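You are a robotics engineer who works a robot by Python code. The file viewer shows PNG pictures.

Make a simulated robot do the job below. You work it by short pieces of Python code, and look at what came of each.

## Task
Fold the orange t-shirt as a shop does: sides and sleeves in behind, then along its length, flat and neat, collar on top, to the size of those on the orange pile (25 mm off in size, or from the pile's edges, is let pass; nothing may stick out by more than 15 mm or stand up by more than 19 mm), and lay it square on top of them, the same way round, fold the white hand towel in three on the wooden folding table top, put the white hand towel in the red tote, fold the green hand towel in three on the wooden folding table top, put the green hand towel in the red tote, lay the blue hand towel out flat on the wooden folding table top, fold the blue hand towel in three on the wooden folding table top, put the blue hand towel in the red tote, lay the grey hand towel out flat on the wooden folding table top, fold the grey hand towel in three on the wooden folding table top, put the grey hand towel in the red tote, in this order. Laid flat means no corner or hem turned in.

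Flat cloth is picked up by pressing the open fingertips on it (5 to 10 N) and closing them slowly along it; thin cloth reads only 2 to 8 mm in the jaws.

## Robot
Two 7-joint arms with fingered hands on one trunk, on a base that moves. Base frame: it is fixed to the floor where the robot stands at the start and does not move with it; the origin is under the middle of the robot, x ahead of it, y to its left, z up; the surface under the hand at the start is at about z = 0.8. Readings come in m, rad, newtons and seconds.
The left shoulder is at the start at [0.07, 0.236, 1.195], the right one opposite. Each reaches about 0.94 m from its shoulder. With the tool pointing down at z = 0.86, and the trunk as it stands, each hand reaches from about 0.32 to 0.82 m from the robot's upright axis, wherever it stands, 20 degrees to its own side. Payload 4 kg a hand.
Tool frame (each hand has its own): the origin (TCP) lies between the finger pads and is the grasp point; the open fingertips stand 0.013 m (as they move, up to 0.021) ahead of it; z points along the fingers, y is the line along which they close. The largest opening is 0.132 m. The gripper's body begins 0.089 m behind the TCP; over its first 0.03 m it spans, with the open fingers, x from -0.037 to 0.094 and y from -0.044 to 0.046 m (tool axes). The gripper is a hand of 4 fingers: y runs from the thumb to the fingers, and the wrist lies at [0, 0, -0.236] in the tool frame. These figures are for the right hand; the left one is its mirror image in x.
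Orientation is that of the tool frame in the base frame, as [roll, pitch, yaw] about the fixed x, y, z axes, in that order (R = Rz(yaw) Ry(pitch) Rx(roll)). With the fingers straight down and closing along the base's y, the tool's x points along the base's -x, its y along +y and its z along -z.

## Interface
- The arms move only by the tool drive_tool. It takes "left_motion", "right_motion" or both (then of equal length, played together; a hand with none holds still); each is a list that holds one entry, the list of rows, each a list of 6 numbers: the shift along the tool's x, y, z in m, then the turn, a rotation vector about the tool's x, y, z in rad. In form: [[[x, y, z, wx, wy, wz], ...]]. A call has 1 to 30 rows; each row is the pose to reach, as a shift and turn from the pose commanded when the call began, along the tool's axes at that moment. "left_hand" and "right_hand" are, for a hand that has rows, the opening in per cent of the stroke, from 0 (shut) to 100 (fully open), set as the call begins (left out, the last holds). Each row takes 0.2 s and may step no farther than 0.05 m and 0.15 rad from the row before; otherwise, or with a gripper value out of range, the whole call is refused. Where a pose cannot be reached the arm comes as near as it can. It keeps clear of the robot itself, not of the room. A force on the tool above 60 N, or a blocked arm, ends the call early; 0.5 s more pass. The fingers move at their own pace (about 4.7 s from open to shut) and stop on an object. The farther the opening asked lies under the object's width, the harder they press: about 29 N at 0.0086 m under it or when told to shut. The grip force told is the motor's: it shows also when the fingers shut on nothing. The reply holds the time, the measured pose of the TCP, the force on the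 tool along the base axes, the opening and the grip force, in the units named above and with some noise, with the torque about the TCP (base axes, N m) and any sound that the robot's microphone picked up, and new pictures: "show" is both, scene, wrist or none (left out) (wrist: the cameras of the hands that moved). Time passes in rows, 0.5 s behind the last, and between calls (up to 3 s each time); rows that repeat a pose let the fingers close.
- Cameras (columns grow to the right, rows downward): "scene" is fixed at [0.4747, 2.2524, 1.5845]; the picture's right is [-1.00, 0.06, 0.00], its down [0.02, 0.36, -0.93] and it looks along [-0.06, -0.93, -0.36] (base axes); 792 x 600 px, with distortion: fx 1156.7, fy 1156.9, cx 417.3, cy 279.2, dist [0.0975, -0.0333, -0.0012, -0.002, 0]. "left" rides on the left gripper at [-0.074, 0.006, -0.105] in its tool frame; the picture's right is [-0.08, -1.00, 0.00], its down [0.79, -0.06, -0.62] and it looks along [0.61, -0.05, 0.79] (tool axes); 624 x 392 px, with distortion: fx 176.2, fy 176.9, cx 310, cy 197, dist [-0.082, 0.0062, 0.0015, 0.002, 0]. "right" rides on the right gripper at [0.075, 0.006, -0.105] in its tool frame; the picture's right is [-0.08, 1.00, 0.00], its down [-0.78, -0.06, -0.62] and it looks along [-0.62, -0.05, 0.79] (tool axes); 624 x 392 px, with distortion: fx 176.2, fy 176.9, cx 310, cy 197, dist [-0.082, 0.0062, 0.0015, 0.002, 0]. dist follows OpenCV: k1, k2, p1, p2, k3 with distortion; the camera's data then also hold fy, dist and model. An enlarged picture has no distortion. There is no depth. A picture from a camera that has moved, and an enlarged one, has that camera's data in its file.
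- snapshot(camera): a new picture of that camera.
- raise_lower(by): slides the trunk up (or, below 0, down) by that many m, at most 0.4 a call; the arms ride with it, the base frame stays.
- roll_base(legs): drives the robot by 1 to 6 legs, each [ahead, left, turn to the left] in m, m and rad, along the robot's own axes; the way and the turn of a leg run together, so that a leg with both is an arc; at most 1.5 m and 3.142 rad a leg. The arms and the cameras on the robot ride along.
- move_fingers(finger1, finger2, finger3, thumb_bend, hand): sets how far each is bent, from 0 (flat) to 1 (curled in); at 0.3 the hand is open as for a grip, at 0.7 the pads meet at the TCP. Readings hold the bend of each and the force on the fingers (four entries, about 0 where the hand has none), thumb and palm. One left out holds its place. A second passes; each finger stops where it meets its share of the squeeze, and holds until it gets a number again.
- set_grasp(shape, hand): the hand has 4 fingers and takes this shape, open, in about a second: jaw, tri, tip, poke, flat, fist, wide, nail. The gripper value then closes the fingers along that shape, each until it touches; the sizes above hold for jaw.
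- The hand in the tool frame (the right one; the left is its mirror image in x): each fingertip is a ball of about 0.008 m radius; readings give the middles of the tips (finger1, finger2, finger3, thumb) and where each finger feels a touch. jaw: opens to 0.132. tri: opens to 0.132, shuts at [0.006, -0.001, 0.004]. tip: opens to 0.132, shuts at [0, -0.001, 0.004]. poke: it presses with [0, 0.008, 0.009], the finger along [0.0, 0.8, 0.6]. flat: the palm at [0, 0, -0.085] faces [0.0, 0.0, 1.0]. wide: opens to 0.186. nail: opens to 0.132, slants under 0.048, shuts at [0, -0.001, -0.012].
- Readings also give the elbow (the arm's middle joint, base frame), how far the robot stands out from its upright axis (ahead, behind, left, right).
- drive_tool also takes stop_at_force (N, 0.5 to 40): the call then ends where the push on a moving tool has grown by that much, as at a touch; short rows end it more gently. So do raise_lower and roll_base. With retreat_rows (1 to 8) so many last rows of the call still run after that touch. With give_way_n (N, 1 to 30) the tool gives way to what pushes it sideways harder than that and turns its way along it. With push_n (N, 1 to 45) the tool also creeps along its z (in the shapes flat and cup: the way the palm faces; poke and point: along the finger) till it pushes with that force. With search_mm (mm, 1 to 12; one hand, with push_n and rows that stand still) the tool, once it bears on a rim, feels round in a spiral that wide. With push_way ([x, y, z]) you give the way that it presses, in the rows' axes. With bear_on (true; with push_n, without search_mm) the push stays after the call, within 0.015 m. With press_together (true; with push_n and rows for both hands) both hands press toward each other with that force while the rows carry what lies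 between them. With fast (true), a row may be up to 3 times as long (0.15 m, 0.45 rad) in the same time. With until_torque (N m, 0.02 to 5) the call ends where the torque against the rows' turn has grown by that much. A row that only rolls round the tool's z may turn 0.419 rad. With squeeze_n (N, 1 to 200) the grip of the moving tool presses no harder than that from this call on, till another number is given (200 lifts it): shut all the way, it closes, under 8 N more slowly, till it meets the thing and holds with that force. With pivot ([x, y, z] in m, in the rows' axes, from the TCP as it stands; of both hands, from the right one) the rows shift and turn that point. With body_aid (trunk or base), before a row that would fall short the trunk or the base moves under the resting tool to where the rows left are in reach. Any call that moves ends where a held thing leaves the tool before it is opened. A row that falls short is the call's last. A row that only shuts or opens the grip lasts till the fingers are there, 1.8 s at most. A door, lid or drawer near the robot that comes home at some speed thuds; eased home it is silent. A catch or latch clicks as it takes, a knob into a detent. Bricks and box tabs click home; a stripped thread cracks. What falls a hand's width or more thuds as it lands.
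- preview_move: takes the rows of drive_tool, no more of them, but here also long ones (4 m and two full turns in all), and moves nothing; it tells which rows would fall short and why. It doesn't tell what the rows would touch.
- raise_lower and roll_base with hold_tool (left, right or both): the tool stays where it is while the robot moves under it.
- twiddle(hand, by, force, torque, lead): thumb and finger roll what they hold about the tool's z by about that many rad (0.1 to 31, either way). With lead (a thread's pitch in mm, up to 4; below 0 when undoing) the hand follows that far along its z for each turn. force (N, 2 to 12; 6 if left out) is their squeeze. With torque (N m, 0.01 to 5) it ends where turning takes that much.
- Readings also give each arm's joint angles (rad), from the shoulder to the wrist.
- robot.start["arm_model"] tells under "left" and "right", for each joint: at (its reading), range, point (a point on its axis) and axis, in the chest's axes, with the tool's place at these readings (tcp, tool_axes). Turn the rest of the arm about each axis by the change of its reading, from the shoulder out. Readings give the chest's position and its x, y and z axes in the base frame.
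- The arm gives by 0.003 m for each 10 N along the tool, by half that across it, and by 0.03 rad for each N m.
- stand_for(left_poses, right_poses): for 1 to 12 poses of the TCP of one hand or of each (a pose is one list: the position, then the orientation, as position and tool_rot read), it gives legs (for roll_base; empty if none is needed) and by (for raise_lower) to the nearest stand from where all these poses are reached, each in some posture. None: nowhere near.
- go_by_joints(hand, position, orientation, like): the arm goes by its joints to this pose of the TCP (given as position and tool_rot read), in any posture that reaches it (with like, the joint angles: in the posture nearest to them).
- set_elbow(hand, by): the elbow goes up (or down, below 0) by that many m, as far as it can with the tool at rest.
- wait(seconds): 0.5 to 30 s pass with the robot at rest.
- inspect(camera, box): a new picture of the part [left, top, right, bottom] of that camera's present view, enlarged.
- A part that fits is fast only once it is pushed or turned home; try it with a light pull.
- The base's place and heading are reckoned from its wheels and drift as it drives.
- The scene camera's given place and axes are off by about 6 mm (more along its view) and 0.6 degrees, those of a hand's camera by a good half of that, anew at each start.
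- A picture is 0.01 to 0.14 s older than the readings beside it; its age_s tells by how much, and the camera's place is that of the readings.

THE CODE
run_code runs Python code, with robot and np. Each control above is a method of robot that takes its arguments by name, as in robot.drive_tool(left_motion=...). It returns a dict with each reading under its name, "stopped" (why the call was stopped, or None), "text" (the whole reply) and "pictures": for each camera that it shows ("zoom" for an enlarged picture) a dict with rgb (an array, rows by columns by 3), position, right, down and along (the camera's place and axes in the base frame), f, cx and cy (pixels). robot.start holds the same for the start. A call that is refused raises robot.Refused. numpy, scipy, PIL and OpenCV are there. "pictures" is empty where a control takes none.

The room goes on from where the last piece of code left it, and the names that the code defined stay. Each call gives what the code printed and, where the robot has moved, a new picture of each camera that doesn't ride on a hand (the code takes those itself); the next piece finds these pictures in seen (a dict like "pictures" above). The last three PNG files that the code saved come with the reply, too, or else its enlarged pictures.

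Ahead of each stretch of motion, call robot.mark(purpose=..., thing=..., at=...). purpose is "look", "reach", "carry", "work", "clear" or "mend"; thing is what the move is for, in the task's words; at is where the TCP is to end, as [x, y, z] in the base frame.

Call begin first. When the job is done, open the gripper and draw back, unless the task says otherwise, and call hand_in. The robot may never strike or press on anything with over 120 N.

Request:
begin()

```text
The code runs in /workdir/runs/start0.
time: 0.0
left_position: [0.2891, 0.3884, 1.0675]
left_tool_rot: [3.141, -0.009, 3.138]
left_force: [0.0, 0.0, 0.0]
left_ft_torque: [0.0, 0.0, 0.0]
left_width: 0.1318
left_grip_force: 0.0
left_shape: jaw
left_bend: [0.3, 0.3, 0.3, 0.3]
left_finger forces: [0.1, 0.0, 0.0, 0.0, 0.0, 0.1]
left_fingertips: [[-0.0231, 0.0743, 0.005], [-0.0001, 0.0742, 0.0053], [0.023, 0.0744, 0.005], [0.0004, -0.0754, 0.0043]]
left_joint angles: [0.379, 2.15, 0.054, 2.466, -1.396, 0.696, -2.288]
left_elbow: [0.028, 0.5249, 1.3848]
right_position: [0.3364, 0.0367, 1.0246]
right_tool_rot: [-3.136, 0.005, -3.14]
right_force: [0.0, 0.0, 0.0]
right_ft_torque: [0.0, 0.0, 0.0]
right_width: 0.132
right_grip_force: 0.0
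right_shape: jaw
right_bend: [0.3, 0.3, 0.3, 0.3]
right_finger forces: [0.0, 0.0, 0.0, 0.0, 0.1, 0.0]
right_fingertips: [[0.0229, 0.0744, 0.0048], [0.0001, 0.0738, 0.005], [-0.0233, 0.0743, 0.0051], [-0.0002, -0.075, 0.0039]]
right_joint angles: [2.206, 0.131, -1.663, 2.121, -1.216, 0.522, 2.053]
right_elbow: [0.3522, -0.25, 1.4]
trunk travel left (down, up): [-0.675, 0.265]
robot x, y, heading: [0.0048, -0.0012, -0.001]
stands out: [0.44, 0.29, 0.61, 0.32]
chest position: [0.0025, 0.0017, 1.1953]
chest axes: [[1.0, 0.0, -0.0021], [0.0, 1.0, -0.0016], [0.0021, 0.0016, 1.0]]
at 0 s; pictures: scene
```

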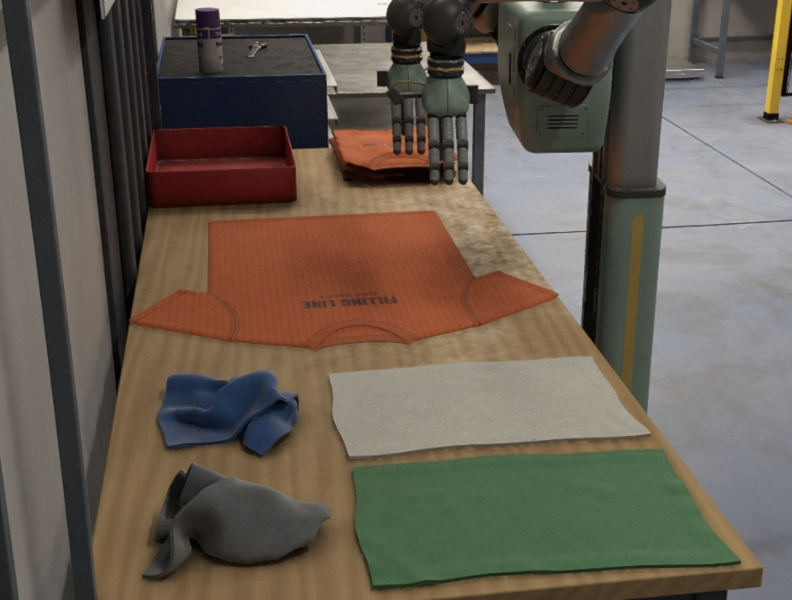

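```python
import numpy as np, cv2
from PIL import Image
print(robot.start.keys())
for k,v in robot.start.items():
    if k not in('pictures','text'): print(k,v)
s=robot.snapshot(camera='scene'); l=robot.snapshot(camera='left'); r=robot.snapshot(camera='right')
for n,x in (('scene',s),('left',l),('right',r)):
    p=x['pictures'][n]
    print({k:v for k,v in p.items() if k!='rgb'})
    im=Image.fromarray(p['rgb']); im=im.resize((im.width*2,im.height*2),Image.LANCZOS); im.save(n+'.png')
```

```text
dict_keys(['stopped', 'text', 'time', 'left_position', 'left_tool_rot', 'left_force', 'left_ft_torque', 'left_width', 'left_grip_force', 'left_shape', 'left_bend', 'left_finger forces', 'left_fingertips', 'left_joint angles', 'left_elbow', 'right_position', 'right_tool_rot', 'right_force', 'right_ft_torque', 'right_width', 'right_grip_force', 'right_shape', 'right_bend', 'right_finger forces', 'right_fingertips', 'right_joint angles', 'right_elbow', 'trunk travel left (down, up)', 'robot x, y, heading', 'stands out', 'chest position', 'chest axes', 'pictures', 'arm_model'])
stopped None
time 0.0
left_position [0.2891, 0.3884, 1.0675]
left_tool_rot [3.141, -0.009, 3.138]
left_force [0.0, 0.0, 0.0]
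left_ft_torque [0.0, 0.0, 0.0]
left_width 0.1318
left_grip_force 0.0
left_shape jaw
left_bend [0.3, 0.3, 0.3, 0.3]
left_finger forces [0.1, 0.0, 0.0, 0.0, 0.0, 0.1]
left_fingertips [[-0.0231, 0.0743, 0.005], [-0.0001, 0.0742, 0.0053], [0.023, 0.0744, 0.005], [0.0004, -0.0754, 0.0043]]
left_joint angles [0.379, 2.15, 0.054, 2.466, -1.396, 0.696, -2.288]
left_elbow [0.028, 0.5249, 1.3848]
right_position [0.3364, 0.0367, 1.0246]
right_tool_rot [-3.136, 0.005, -3.14]
right_force [0.0, 0.0, 0.0]
right_ft_torque [0.0, 0.0, 0.0]
right_width 0.132
right_grip_force 0.0
right_shape jaw
right_bend [0.3, 0.3, 0.3, 0.3]
right_finger forces [0.0, 0.0, 0.0, 0.0, 0.1, 0.0]
right_fingertips [[0.0229, 0.0744, 0.0048], [0.0001, 0.0738, 0.005], [-0.0233, 0.0743, 0.0051], [-0.0002, -0.075, 0.0039]]
right_joint angles [2.206, 0.131, -1.663, 2.121, -1.216, 0.522, 2.053]
right_elbow [0.3522, -0.25, 1.4]
trunk travel left (down, up) [-0.675, 0.265]
robot x, y, heading [0.0048, -0.0012, -0.001]
stands out [0.44, 0.29, 0.61, 0.32]
chest position [0.0025, 0.0017, 1.1953]
chest axes [[1.0, 0.0, -0.0021], [0.0, 1.0, -0.0016], [0.0021, 0.0016, 1.0]]
arm_model {'left': {'at': [0.37891, 2.14955, 0.05341, 2.46528, -1.39626, 0.69586, -2.28778], 'range': [[-1.15192, 2.96706], [-0.40143, 2.56563], [-2.56563, 2.56563], [0.03491, 2.51327], [-1.46608, 1.46608], [-2.00713, 2.00713], [-3.00197, 3.00197]], 'point': [[0.0675, 0.1603, 0.0007], [0.0675, 0.2336, 0.0008], [0.0463, 0.3207, 0.0539], [0.0254, 0.5232, 0.1906], [0.2478, 0.3509, 0.1718], [0.2855, 0.3841, 0.1116], [0.2853, 0.3843, 0.0566]], 'axis': [[0.0, -1.0, -0.0016], [0.9283, -0.0006, 0.3718], [0.2034, -0.8363, -0.5091], [0.3603, 0.5474, -0.7553], [-0.5827, -0.5002, -0.6405], [-0.6548, 0.7558, 0.0056], [0.0041, -0.0038, 1.0]], 'slides': [False, False, False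, False, False, False, False], 'tcp': [0.2846, 0.385, -0.1248], 'tool_axes': [[-1.0, 0.0031, 0.0041], [0.0031, 1.0, 0.0038], [-0.0041, 0.0038, -1.0]]}, 'right': {'at': [2.20557, 0.13038, -1.66295, 2.12145, -1.21719, 0.52116, 2.05303], 'range': [[-1.15192, 2.96706], [-0.40143, 2.56563], [-2.56563, 2.56563], [0.03491, 2.51327], [-1.46608, 1.46608], [-2.00713, 2.00713], [-3.00197, 3.00197]], 'point': [[0.0675, -0.1642, 0.0002], [0.0675, -0.2374, 0.0], [0.1505, -0.2511, 0.0615], [0.3493, -0.252, 0.2049], [0.2944, 0.0157, 0.1355], [0.3296, 0.0338, 0.0677], [0.3301, 0.0337, 0.0127]], 'axis': [[0.0, -1.0, -0.0016], [0.5946, 0.0013, -0.804], [0.7972, -0.131, 0.5894], [-0.5825, 0.0899, 0.8078], [0.7625, 0.4049, 0.5047], [-0.466, 0.8848, -0.0058], [0.0097, -0.0015, -1.0]], 'slides': [False, False, False, False, False, False, False], 'tcp': [0.3319, 0.0335, -0.1686], 'tool_axes': [[-0.9999, -0.0026, -0.0097], [-0.0026, 1.0, -0.0015], [0.0097, -0.0015, -1.0]]}}
{'position': array([0.4747, 2.2524, 1.5845]), 'right': array([-0.9982,  0.0598,  0.    ]), 'down': array([ 0.0215,  0.3594, -0.9329]), 'along': array([-0.0558, -0.9313, -0.36  ]), 'f': 1156.7, 'cx': 417.3, 'cy': 279.2, 'fy': 1156.9, 'dist': array([ 0.0975, -0.0333, -0.0012, -0.002 ,  0.    ]), 'model': 'radial', 'age_s': 0.061}
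{'position': array([0.3644, 0.3946, 1.1726]), 'right': array([ 0.0737, -0.9972, -0.0013]), 'down': array([-0.7795, -0.0585,  0.6237]), 'along': array([-0.6221, -0.0449, -0.7817]), 'f': 176.2, 'cx': 310.0, 'cy': 197.0, 'fy': 176.9, 'dist': array([-0.082 ,  0.0062,  0.0015,  0.002 ,  0.    ]), 'model': 'radial', 'age_s': 0.023}
{'position': array([0.2619, 0.0425, 1.1291]), 'right': array([ 0.0754,  0.9972, -0.0043]), 'down': array([ 0.782 , -0.0564,  0.6207]), 'along': array([ 0.6187, -0.0501, -0.784 ]), 'f': 176.2, 'cx': 310.0, 'cy': 197.0, 'fy': 176.9, 'dist': array([-0.082 ,  0.0062,  0.0015,  0.002 ,  0.    ]), 'model': 'radial', 'age_s': 0.021}
at 0 s; pictures: scene.png, left.png, right.png
```

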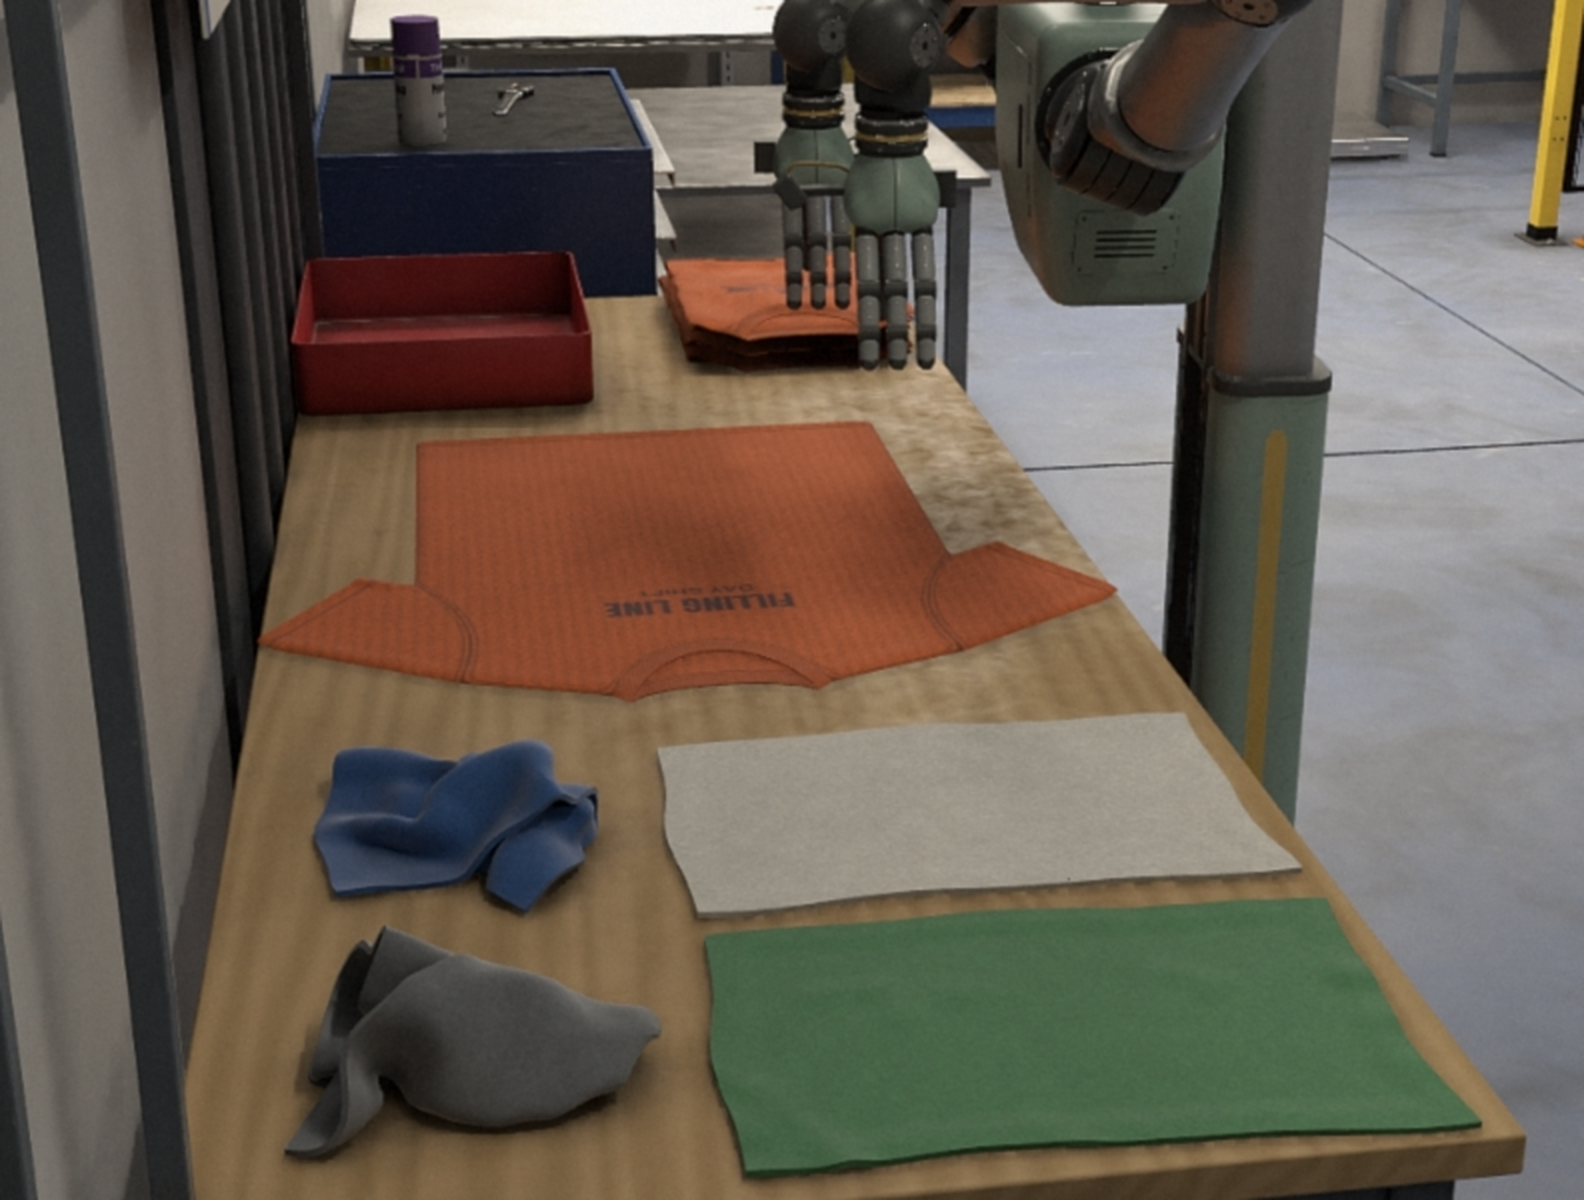

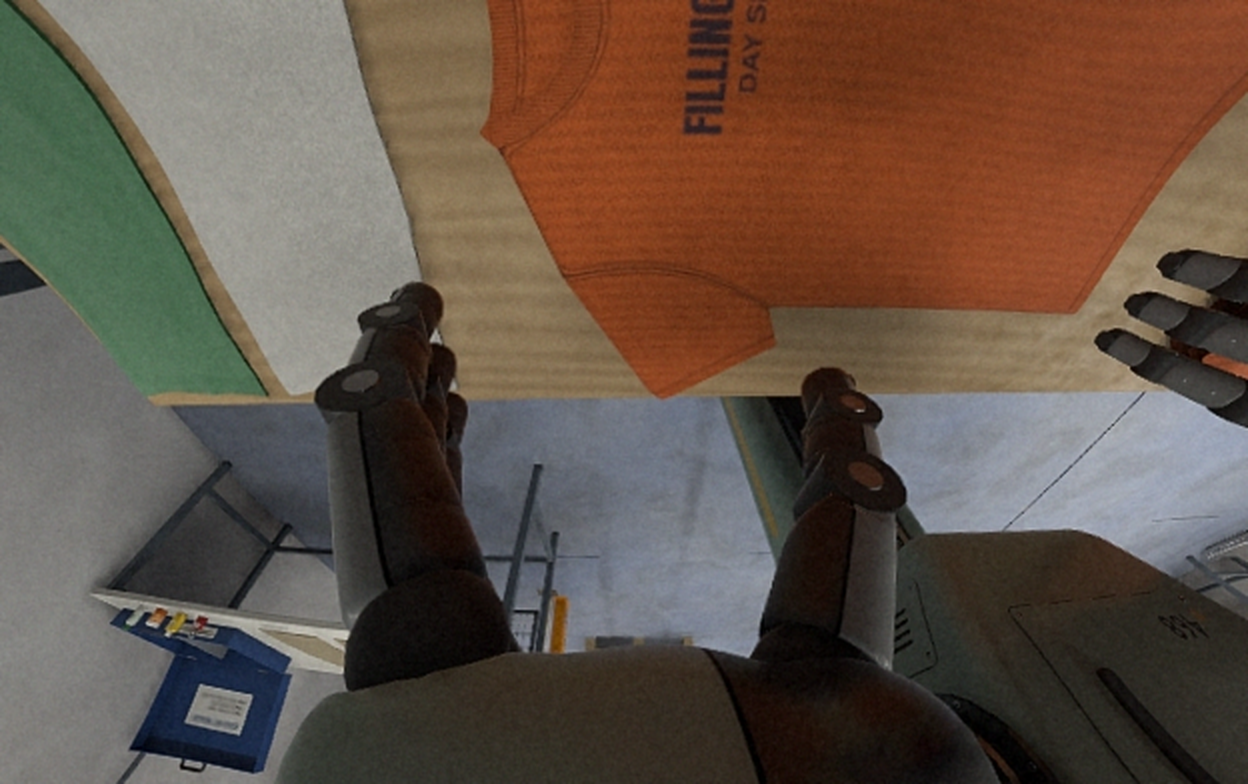

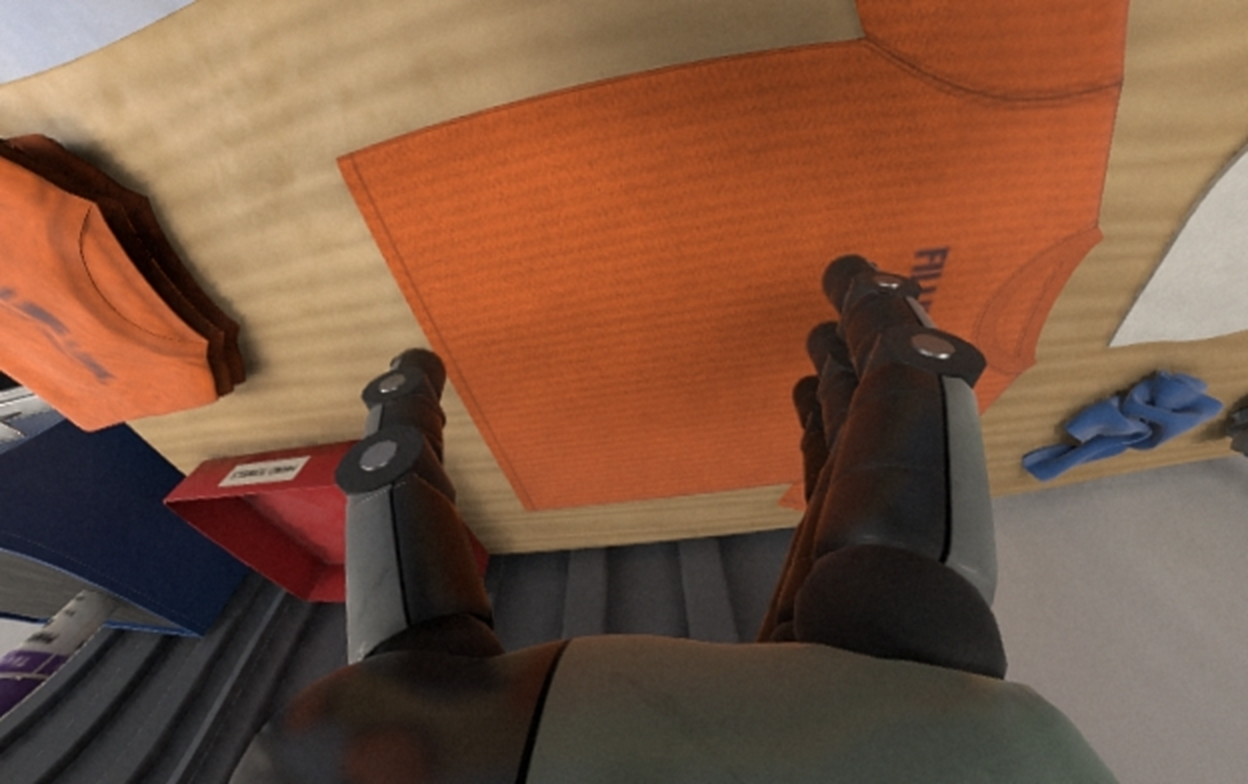

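```python
import numpy as np, cv2
from PIL import Image, ImageDraw
from scipy.spatial.transform import Rotation as Rot
def Kd(p):
    K=np.array([[p['f'],0,p['cx']],[0,p.get('fy',p['f']),p['cy']],[0,0,1.]])
    d=np.array(p.get('dist',np.zeros(5)),float) if p.get('dist',None) is not None else np.zeros(5)
    return K,d
def ray(p,u,v):
    K,d=Kd(p)
    q=cv2.undistortPointsIter(np.array([[[u,v]]],float),K,d,None,None,(3,100,1e-9))[0,0]
    r=q[0]*np.array(p['right'])+q[1]*np.array(p['down'])+np.array(p['along'])
    return r/np.linalg.norm(r)
def bp(p,u,v,z=0.8):
    r=ray(p,u,v); o=np.array(p['position']); return o+r*(z-o[2])/r[2]
def proj(p,P):
    P=np.atleast_2d(np.array(P,float))-np.array(p['position'])
    K,d=Kd(p)
    zc=P@np.array(p['along']); x=P@np.array(p['right'])/zc; y=P@np.array(p['down'])/zc
    r2=x*x+y*y; f=1+d[0]*r2+d[1]*r2**2+d[4]*r2**3
    xd=x*f+2*d[2]*x*y+d[3]*(r2+2*x*x); yd=y*f+d[2]*(r2+2*y*y)+2*d[3]*x*y
    o=np.stack([K[0,0]*xd+K[0,2],K[1,1]*yd+K[1,2]],1)
    o[(zc<0.01)|(r2>9)]=-1e4
    return o
def tri(obs):
    A=np.zeros((3,3));b=np.zeros(3)
    for p,u,v in obs:
        r=ray(p,u,v);M=np.eye(3)-np.outer(r,r);A+=M;b+=M@np.array(p['position'])
    X=np.linalg.solve(A,b)
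    res=[np.linalg.norm(np.cross(ray(p,u,v),X-np.array(p['position']))) for p,u,v in obs]
    return X,res
def top(p,x0,x1,y0,y1,z=0.8,s=1000,name=None,grid=0.05,pts=()):
    # picture: up = +x, left = +y
    W=int((y1-y0)*s);H=int((x1-x0)*s)
    cc,rr=np.meshgrid(np.arange(W),np.arange(H))
    P=np.stack([x1-rr.ravel()/s,y1-cc.ravel()/s,np.full(W*H,z)],1)
    uv=proj(p,P).astype(np.float32)
    im=cv2.remap(p['rgb'],uv[:,0].reshape(H,W),uv[:,1].reshape(H,W),cv2.INTER_CUBIC)
    raw=im.copy()
    if grid:
        ov=im.copy()
        for x in np.arange(np.ceil(x0/grid-1e-6)*grid,x1,grid):
            r=int(round((x1-x)*s)); cv2.line(ov,(0,r),(W,r),(255,255,255),1)
        for y in np.arange(np.ceil(y0/grid-1e-6)*grid,y1,grid):
            c=int(round((y1-y)*s)); cv2.line(ov,(c,0),(c,H),(255,255,255),1)
        im=cv2.addWeighted(ov,0.25,im,0.75,0)
        for x in np.arange(np.ceil(x0/grid-1e-6)*grid,x1,grid):
            r=int(round((x1-x)*s)); cv2.putText(im,'%.2f'%x,(2,r-2),0,0.4,(255,255,0),1)
        for y in np.arange(np.ceil(y0/grid-1e-6)*grid,y1,grid):
            c=int(round((y1-y)*s)); cv2.putText(im,'%.2f'%y,(c-14,12),0,0.38,(0,255,255),1)
    for q in pts:
        cv2.circle(im,(int((y1-q[1])*s),int((x1-q[0])*s)),3,(255,0,255),-1)
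    if name: Image.fromarray(im).save(name)
    return raw
P0={'scene':s['pictures']['scene'],'left':l['pictures']['left'],'right':r['pictures']['right']}
top(P0['scene'],0.05,1.15,-0.9,1.25,s=750,name='t1.png',grid=0.1)
top(P0['left'],0.05,1.15,-0.9,1.25,s=750,name='t2.png',grid=0.1)
top(P0['right'],0.05,1.15,-0.9,1.25,s=750,name='t3.png',grid=0.1)
```

```text
at 0 s; pictures: t1.png, t2.png, t3.png
```

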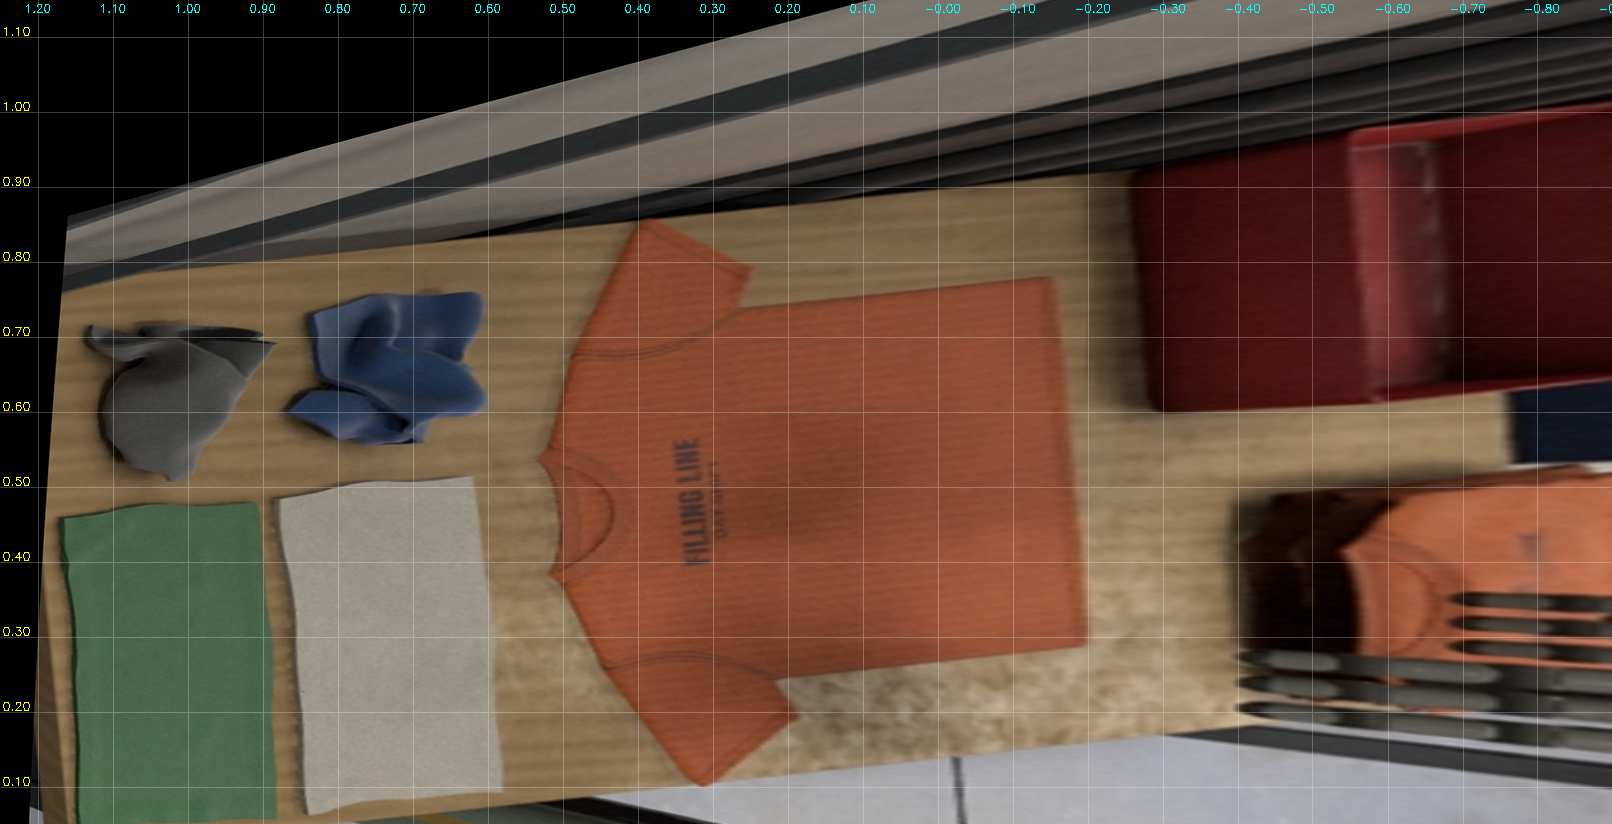

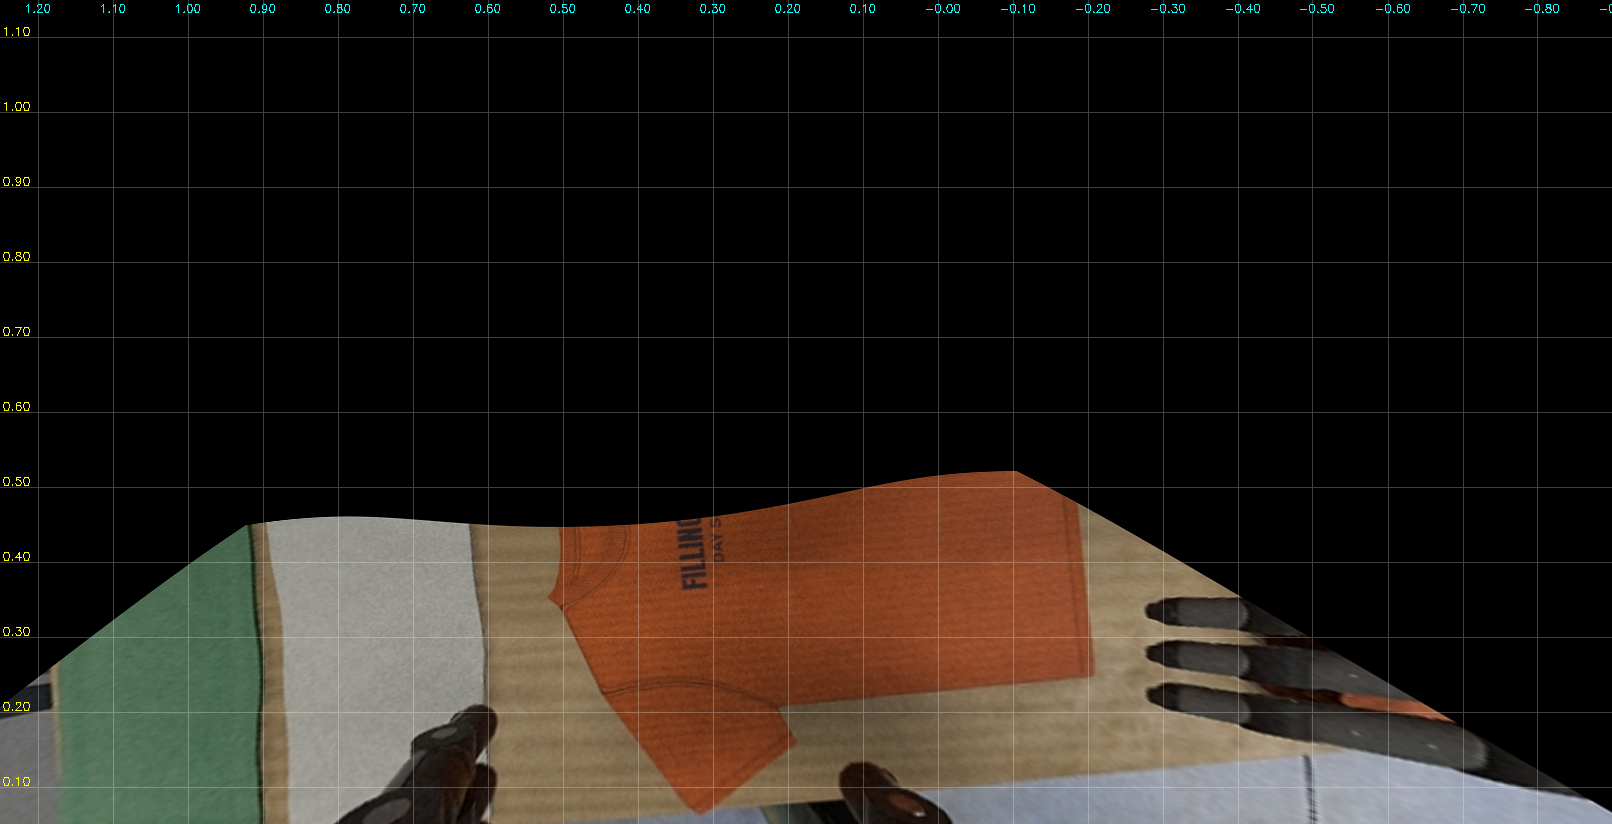

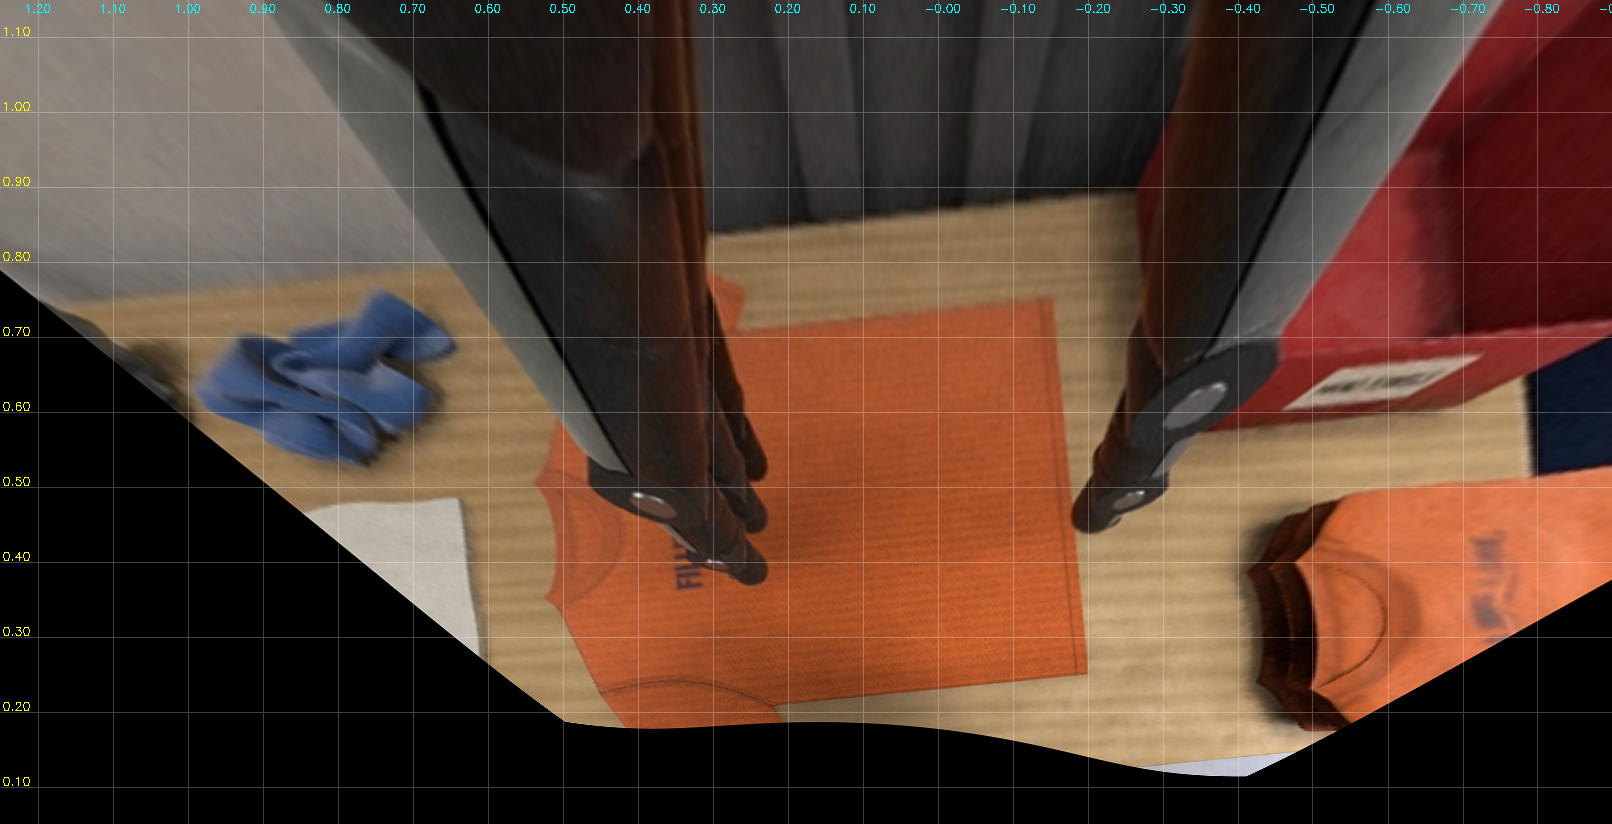

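```python
z1=robot.inspect(camera='scene',box=[315,110,485,200])['pictures']['zoom']
z2=robot.inspect(camera='right',box=[0,50,180,240])['pictures']['zoom']
z3=robot.inspect(camera='scene',box=[130,110,330,220])['pictures']['zoom']
for z,n in ((z1,'z1'),(z2,'z2'),(z3,'z3')):
    print(z['rgb'].shape,{k:v for k,v in z.items() if k!='rgb'})
    Image.fromarray(z['rgb']).save(n+'.png')
```

```text
(600, 792, 3) {'position': array([0.4747, 2.2524, 1.5845]), 'right': array([-0.9982,  0.0598,  0.    ]), 'down': array([ 0.0215,  0.3594, -0.9329]), 'along': array([-0.0558, -0.9313, -0.36  ]), 'f': 5397.1, 'cx': 476.3, 'cy': 878.1, 'age_s': 0.061}
(388, 624, 3) {'position': array([0.2619, 0.0425, 1.1291]), 'right': array([ 0.0754,  0.9972, -0.0043]), 'down': array([ 0.782 , -0.0564,  0.6207]), 'along': array([ 0.6187, -0.0501, -0.784 ]), 'f': 259.9, 'cx': 659.3, 'cy': 304.0, 'age_s': 0.021}
(600, 792, 3) {'position': array([0.4747, 2.2524, 1.5845]), 'right': array([-0.9982,  0.0598,  0.    ]), 'down': array([ 0.0215,  0.3594, -0.9329]), 'along': array([-0.0558, -0.9313, -0.36  ]), 'f': 4622.1, 'cx': 1139.3, 'cy': 754.3, 'age_s': 0.061}
at 0 s; pictures: z1.png, z2.png, z3.png
```

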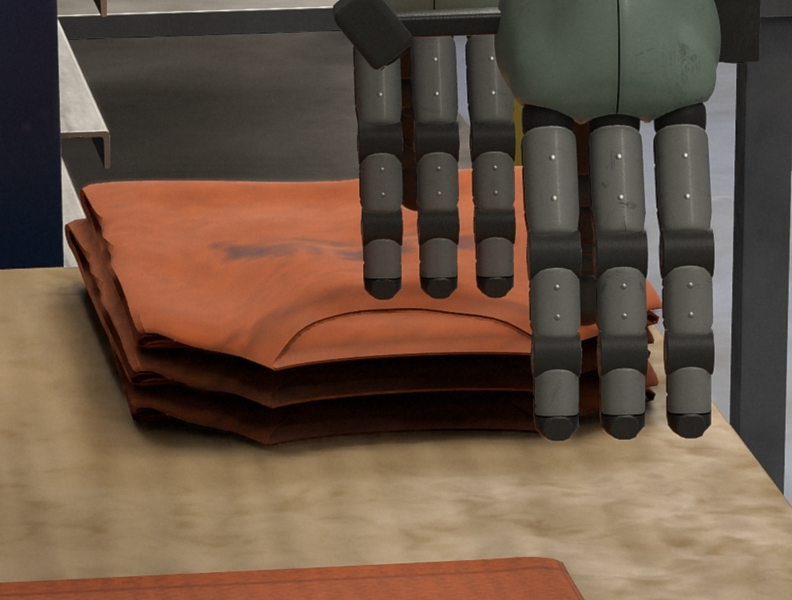

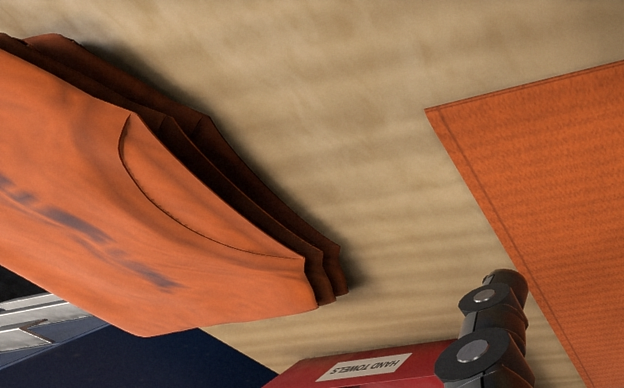

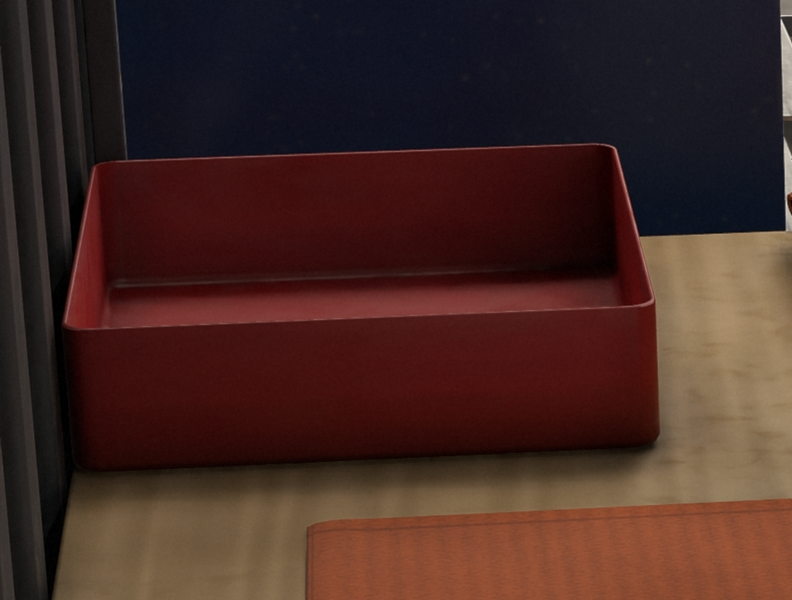

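```python
z1=robot.inspect(camera='scene',box=[290,280,430,370])['pictures']['zoom']
z2=robot.inspect(camera='scene',box=[440,240,575,340])['pictures']['zoom']
z3=robot.inspect(camera='scene',box=[120,350,350,590])['pictures']['zoom']
for z,n in ((z1,'z1'),(z2,'z2'),(z3,'z3')):
    Image.fromarray(z['rgb']).save(n+'.png')
```

```text
at 0 s; pictures: z1.png, z2.png, z3.png
```

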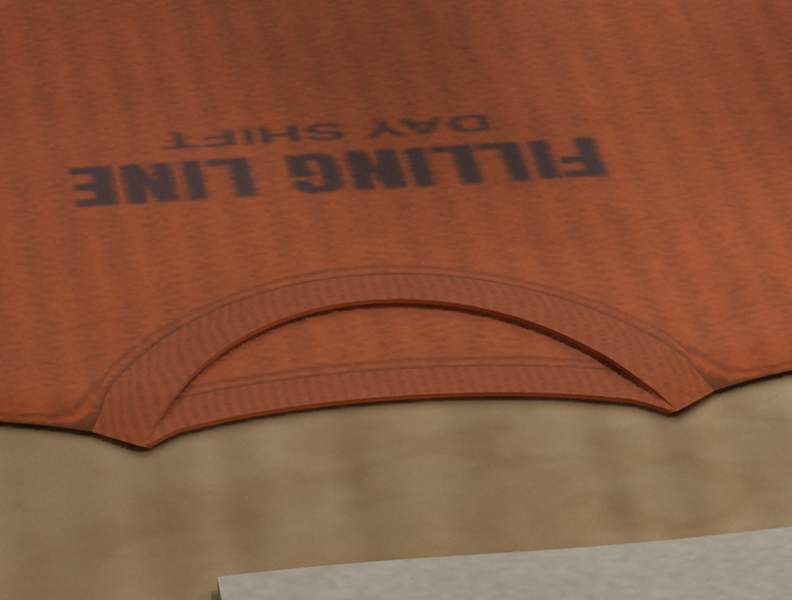

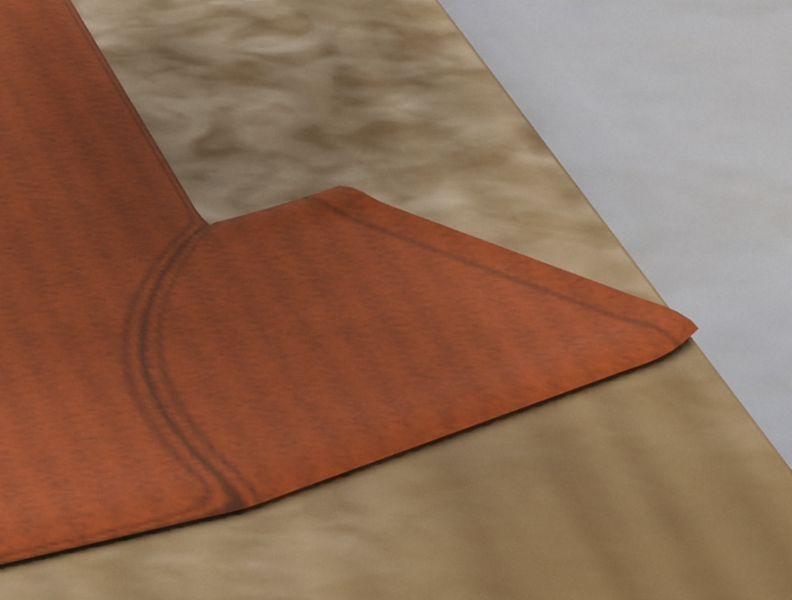

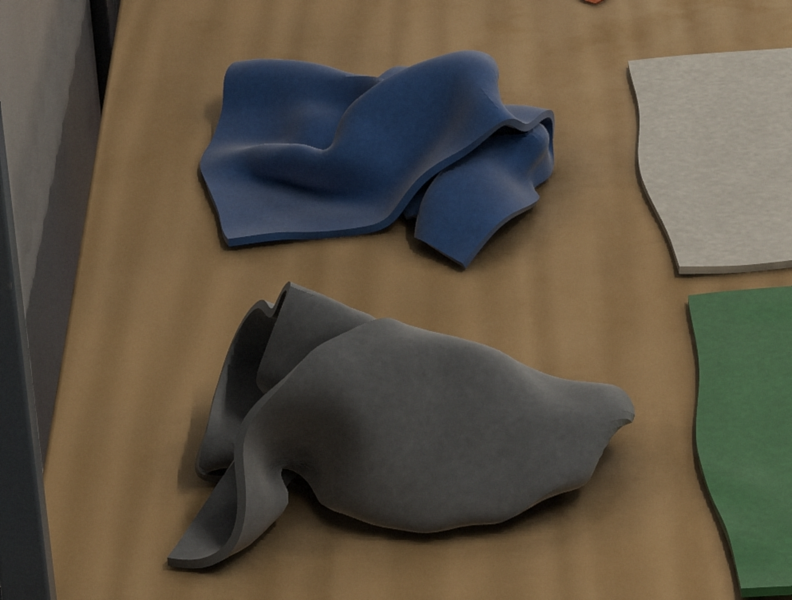

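```python
def h(u,v): return (u/2-0.25,v/2-0.25)
F={'hemN':dict(scene=(868,422),left=(1076,313),right=(337,160)),
'hemF':dict(scene=(418,444),right=(527,510)),
'pitN':dict(scene=(948,555),left=(770,307),right=(863,38)),
'slvN':dict(scene=(999,542),left=(775,344)),
'tipN':dict(scene=(1117,590),left=(662,398)),
'shN':dict(scene=(959,650),left=(566,277),right=(1123,82)),
'colN':dict(scene=(820,688),left=(481,132),right=(1103,235)),
'colF':dict(scene=(632,701),right=(1034,365)),
'w1':dict(scene=(658,747),right=(1111,346)),
'w3':dict(scene=(1301,869),left=(288,393)),
}
for k,f in F.items():
    print(k,{c:bp(P0[c],*h(*uv),0.802).round(3)[:2].tolist() for c,uv in f.items()}, tri([(P0[c],*h(*f[c])) for c in ('left','right')]) if 'left' in f and 'right' in f else '')
from scipy.optimize import least_squares
def adj(p,w,t=(0,0,0)):
    q=dict(p);R=Rot.from_rotvec(w).as_matrix()
    for k in('right','down','along'): q[k]=R@np.array(p[k])
    q['position']=np.array(p['position'])+np.array(t);return q
def resid(x):
    zt=x[6]; cams={'scene':adj(P0['scene'],x[:3],x[3:6]),'left':adj(P0['left'],x[7:10],x[10:13]),'right':adj(P0['right'],x[13:16],x[16:19])}
    out=[]
    for i,(k,f) in enumerate(F.items()):
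        X=np.array([x[19+2*i],x[20+2*i],zt])
        for c,uv in f.items(): out+=list((proj(cams[c],X)[0]-np.array(h(*uv)))/0.7)
    out+=list(x[:3]/0.01)+list(x[3:6]/0.006)+list(x[7:10]/0.006)+list(x[10:13]/0.004)+list(x[13:16]/0.006)+list(x[16:19]/0.004)+[(zt-0.8)/0.01]
    return np.array(out)
x0=np.zeros(19+2*len(F));x0[6]=0.8
for i,(k,f) in enumerate(F.items()): x0[19+2*i:21+2*i]=bp(P0['scene'],*h(*f['scene']))[:2]
sol=least_squares(resid,x0);x=sol.x
print(sol.cost,x[:19].round(4))
for i,k in enumerate(F):print(k,x[19+2*i:21+2*i].round(4))
SW,ST=x[:3].copy(),x[3:6].copy()
```

```text
hemN {'scene': [0.292, -0.191], 'left': [0.251, -0.206], 'right': [0.254, -0.197]} (array([ 0.25387106, -0.18937487,  0.81229058]), [np.float64(3.476772587450002e-05), np.float64(3.4767725874422636e-05)])
hemF {'scene': [0.78, -0.14], 'right': [0.748, -0.149]} 
pitN {'scene': [0.246, 0.224], 'left': [0.209, 0.213], 'right': [0.21, 0.217]} (array([0.21080108, 0.21485361, 0.80609379]), [np.float64(0.00016206731140580927), np.float64(0.0001620673114057952)])
slvN {'scene': [0.194, 0.193], 'left': [0.162, 0.191]} 
tipN {'scene': [0.103, 0.322], 'left': [0.068, 0.317]} 
shN {'scene': [0.261, 0.45], 'left': [0.226, 0.444], 'right': [0.226, 0.449]} (array([0.22680541, 0.44321363, 0.80640787]), [np.float64(0.0004514312582729514), np.float64(0.00045143125827297063)])
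colN {'scene': [0.383, 0.521], 'left': [0.355, 0.518], 'right': [0.349, 0.52]} (array([0.35212154, 0.51933196, 0.80132379]), [np.float64(0.002882131939140351), np.float64(0.0028821319391402317)])
colF {'scene': [0.537, 0.537], 'right': [0.509, 0.536]} 
w1 {'scene': [0.515, 0.624], 'right': [0.485, 0.64]} 
w3 {'scene': [0.066, 0.845], 'left': [0.037, 0.86]} 
17.8050142444672 [-3.300e-03  2.000e-03 -1.280e-02 -4.400e-03  8.000e-04 -8.000e-04
  8.054e-01 -3.100e-03  6.000e-04  1.700e-03  0.000e+00  4.000e-04
 -2.800e-03 -4.000e-03  2.100e-03 -7.000e-03  1.900e-03 -8.000e-04
  2.200e-03]
hemN [ 0.2533 -0.1992]
hemF [ 0.7441 -0.1535]
pitN [0.2127 0.2147]
slvN [0.1625 0.191 ]
tipN [0.0709 0.317 ]
shN [0.2298 0.443 ]
colN [0.3545 0.5149]
colF [0.5097 0.5281]
w1 [0.487  0.6252]
w3 [0.0419 0.8484]
at 0 s; pictures: none, as the robot has not moved
```

```python
RW,RT=x[13:16].copy(),x[16:19].copy(); LW,LT=x[7:10].copy(),x[10:13].copy()
def sc(p): return adj(p,SW,ST)
S0=sc(P0['scene']); R0=adj(P0['right'],RW,RT); L0=adj(P0['left'],LW,LT)
def zoomcam(base,f,cx,cy):
    q=dict(base);q.update(f=f,fy=f,cx=cx,cy=cy,dist=None);return q
ZS=zoomcam(S0,5397.1,476.3,878.1); ZR=zoomcam(R0,259.9,659.3,304.0); ZT=zoomcam(S0,4622.1,1139.3,754.3)
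print('far collar',tri([(ZS,275,367),(ZR,305,258)]))
print('far collar bottom',tri([(ZS,270,443),(ZR,342,246)]))
print('far shoulder',tri([(ZS,140,335),(ZR,317,307)]))
print('far bottom',tri([(ZS,83,187),(ZR,140,337)]))
for nm,uv in dict(nearedge=[(1523,1138),(1300,830),(1117,590),(965,388)],faredge=[(186,1100),(240,740),(296,420)],endp=[(1523,1138),(900,1185)],endm=[(590,296),(660,294)]).items():
    print(nm,[bp(S0,*h(*a),0.802).round(3)[:2].tolist() for a in uv])
print('tote bottom',bp(ZT,78,470,0.802),bp(ZT,660,445,0.802))
for z in (0.89,0.9,0.91):print(z,[bp(ZT,*a,z).round(3)[:2].tolist() for a in((64,328),(655,303),(614,144),(95,163))])
```

```text
far collar (array([ 0.37959993, -0.40844138,  0.84704516]), [np.float64(0.001953375365433965), np.float64(0.0019533753654338852)])
far collar bottom (array([ 0.38278084, -0.40268843,  0.80835358]), [np.float64(0.0017882205325899152), np.float64(0.001788220532589943)])
far shoulder (array([ 0.44749498, -0.44839129,  0.85498766]), [np.float64(0.0024571164467308434), np.float64(0.002457116446730478)])
far bottom (array([ 0.47505221, -0.74981208,  0.8621019 ]), [np.float64(0.0038768666334169834), np.float64(0.003876866633416984)])
nearedge [[-0.003, 1.159], [0.025, 0.783], [0.069, 0.309], [0.128, -0.338]]
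faredge [[0.761, 1.067], [0.812, 0.576], [0.887, -0.26]]
endp [[-0.003, 1.159], [0.355, 1.181]]
endm [[0.576, -0.795], [0.483, -0.801]]
tote bottom [ 0.88512836 -0.27680504  0.802     ] [ 0.55887277 -0.30301955  0.802     ]
0.89 [[0.883, -0.258], [0.558, -0.289], [0.594, -0.677], [0.919, -0.646]]
0.9 [[0.877, -0.222], [0.557, -0.252], [0.592, -0.634], [0.913, -0.604]]
0.91 [[0.871, -0.186], [0.556, -0.216], [0.591, -0.592], [0.906, -0.563]]
at 0 s; pictures: none, as the robot has not moved
```

```python
from scipy.interpolate import PchipInterpolator, CubicSpline
from scipy.spatial.transform import Slerp
TH=np.radians(5.25); RT_=Rot.from_euler('z',TH); MT=RT_.as_matrix()
def B(p): return MT@np.array(p,float)          # table frame -> base frame
def T(p): return MT.T@np.array(p,float)        # base -> table
def tcam(p):
    q=dict(p)
    for k in('right','down','along','position'): q[k]=T(p[k])
    return q
DOWN=Rot.from_matrix(np.array([[-1,0,0],[0,1,0],[0,0,-1.]]).T)
def ori(yaw,tx=0,ty=0):
    "tool orientation in table frame; yaw deg from the start's; then lean about table X, Y (deg)"
    return Rot.from_rotvec(np.radians([tx,ty,0]))*Rot.from_euler('z',np.radians(yaw))*DOWN
ST_={'last':robot.start}
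def upd(r):
    if 'left_position' in r: ST_['last']=r
    return r
def pose(hd):
    r=ST_['last']; return T(r[hd+'_position']), RT_.inv()*Rot.from_euler('xyz',r[hd+'_tool_rot'])
def rep(r=None,tips=False):
    r=r or ST_['last']
    print('t',r['time'],'stopped',r['stopped'],'base',r['robot x, y, heading'],'chest z',r['chest position'][2])
    for hd in('left','right'):
        p=T(r[hd+'_position']);R=RT_.inv()*Rot.from_euler('xyz',r[hd+'_tool_rot']);m=R.as_matrix()
        print(' ',hd,p.round(4),'z',m[:,2].round(2),'y',m[:,1].round(2),'F',T(r[hd+'_force']).round(1),'w',r[hd+'_width'],'g',r[hd+'_grip_force'],'ff',r[hd+'_finger forces'],'q',np.round(r[hd+'_joint angles'],2),'elb',T(r[hd+'_elbow']).round(2))
        if tips: print('    tips',r[hd+'_fingertips'],r[hd+'_bend'])
def ease(n,a=0.25):
    t=(np.arange(n*20)+0.5)/(n*20); v=np.minimum(1,np.minimum(t,1-t)/a+0.12) if a>0 else np.ones_like(t)
    c=np.cumsum(v);c/=c[-1];return c[19::20]
def plan(wps,n=None,v=0.15,a=0.2):
    "wps: {hand:[(pos,rot or None),...]} equal counts; gives {hand:[(pos,Rot)]}"
    full={}
    for hd,w in wps.items():
        p,R=pose(hd);L=[(p,R)]
        for q in w:
            if not isinstance(q[-1],(Rot,type(None))): q=(q,None)
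            L.append((np.array(q[0],float),q[1] if q[1] is not None else L[-1][1]))
        full[hd]=L
    k=len(next(iter(full.values())))
    seg=np.array([max(max(np.linalg.norm(L[i+1][0]-L[i][0]),0.30*(L[i+1][1]*L[i][1].inv()).magnitude(),1e-4) for L in full.values()) for i in range(k-1)])
    s=np.r_[0,np.cumsum(seg)]
    if n is None: n=int(np.clip(np.ceil(s[-1]/(v*0.2)/(1-a*0.8)),2,30))
    u=np.clip(ease(n,a)*s[-1],0,s[-1]);out={}
    for hd,L in full.items():
        P=PchipInterpolator(s,np.array([l[0] for l in L]))(u)
        Rs=Slerp(s,Rot.concatenate([l[1] for l in L]))(u)
        out[hd]=[(P[i],Rs[i]) for i in range(n)]
    return out
def rows(hd,pl):
    p,R=pose(hd);return [[*R.inv().apply(q-p).tolist(),*(R.inv()*Q).as_rotvec().tolist()] for q,Q in pl]
def prev(wps,**k):
    pl=plan(wps,**k);r=robot.preview_move(**{hd+'_motion':[rows(hd,pl[hd])] for hd in pl});print(r['text']);return r
def go(wps,n=None,v=0.15,a=0.2,hold=0,open=None,quiet=False,**kw):
    pl=plan(wps,n,v,a);args={}
    for hd in pl:
        rw=rows(hd,pl[hd]);rw+= [rw[-1]]*hold;args[hd+'_motion']=[rw]
        if open is not None:
            o=open.get(hd) if isinstance(open,dict) else open
            if o is not None: args[hd+'_hand']=o
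    r=upd(robot.drive_tool(**args,**kw))
    if not quiet: rep(r)
    return r
def mark(purpose,thing,at): robot.mark(purpose=purpose,thing=thing,at=[float(a) for a in B(at)])
def cam(c):
    p=robot.snapshot(camera=c)['pictures'][c]
    return tcam(sc(p) if c=='scene' else p)
def zoom(c,box,name=None):
    p=robot.inspect(camera=c,box=[int(b) for b in box])['pictures']['zoom']
    if name: Image.fromarray(p['rgb']).save(name)
    return tcam(sc(p) if c=='scene' else p)
def save(p,name,k=2):
    im=Image.fromarray(p['rgb']);im.resize((int(im.width*k),int(im.height*k)),Image.LANCZOS).save(name)
for i,k in enumerate(F):print(k,T([*x[19+2*i:21+2*i],0]).round(4))
O90=ori(90)
print(O90.as_matrix().round(2))
prev({'left':[((0.623,0.417,0.87),O90)],'right':[((0.623,-0.19,0.87),O90)]},v=0.22)
```

```text
hemN [ 0.234  -0.2216  0.    ]
hemF [ 0.727  -0.2209  0.    ]
pitN [0.2314 0.1943 0.    ]
slvN [0.1793 0.1754 0.    ]
tipN [0.0996 0.3092 0.    ]
shN [0.2694 0.4201 0.    ]
colN [0.4002 0.4803 0.    ]
colF [0.5559 0.4793 0.    ]
w1 [0.5422 0.578  0.    ]
w3 [0.1193 0.841  0.    ]
[[-0. -1.  0.]
 [-1.  0.  0.]
 [-0.  0. -1.]]
every row is in reach
left fingertips at the last pose, as now bent (base frame): [[0.506, 0.488, 0.867], [0.508, 0.465, 0.867], [0.51, 0.442, 0.866], [0.657, 0.478, 0.868]]
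right fingertips at the last pose, as now bent (base frame): [[0.565, -0.162, 0.866], [0.563, -0.139, 0.866], [0.561, -0.117, 0.866], [0.712, -0.126, 0.867]]
at 0 s; pictures: scene
```

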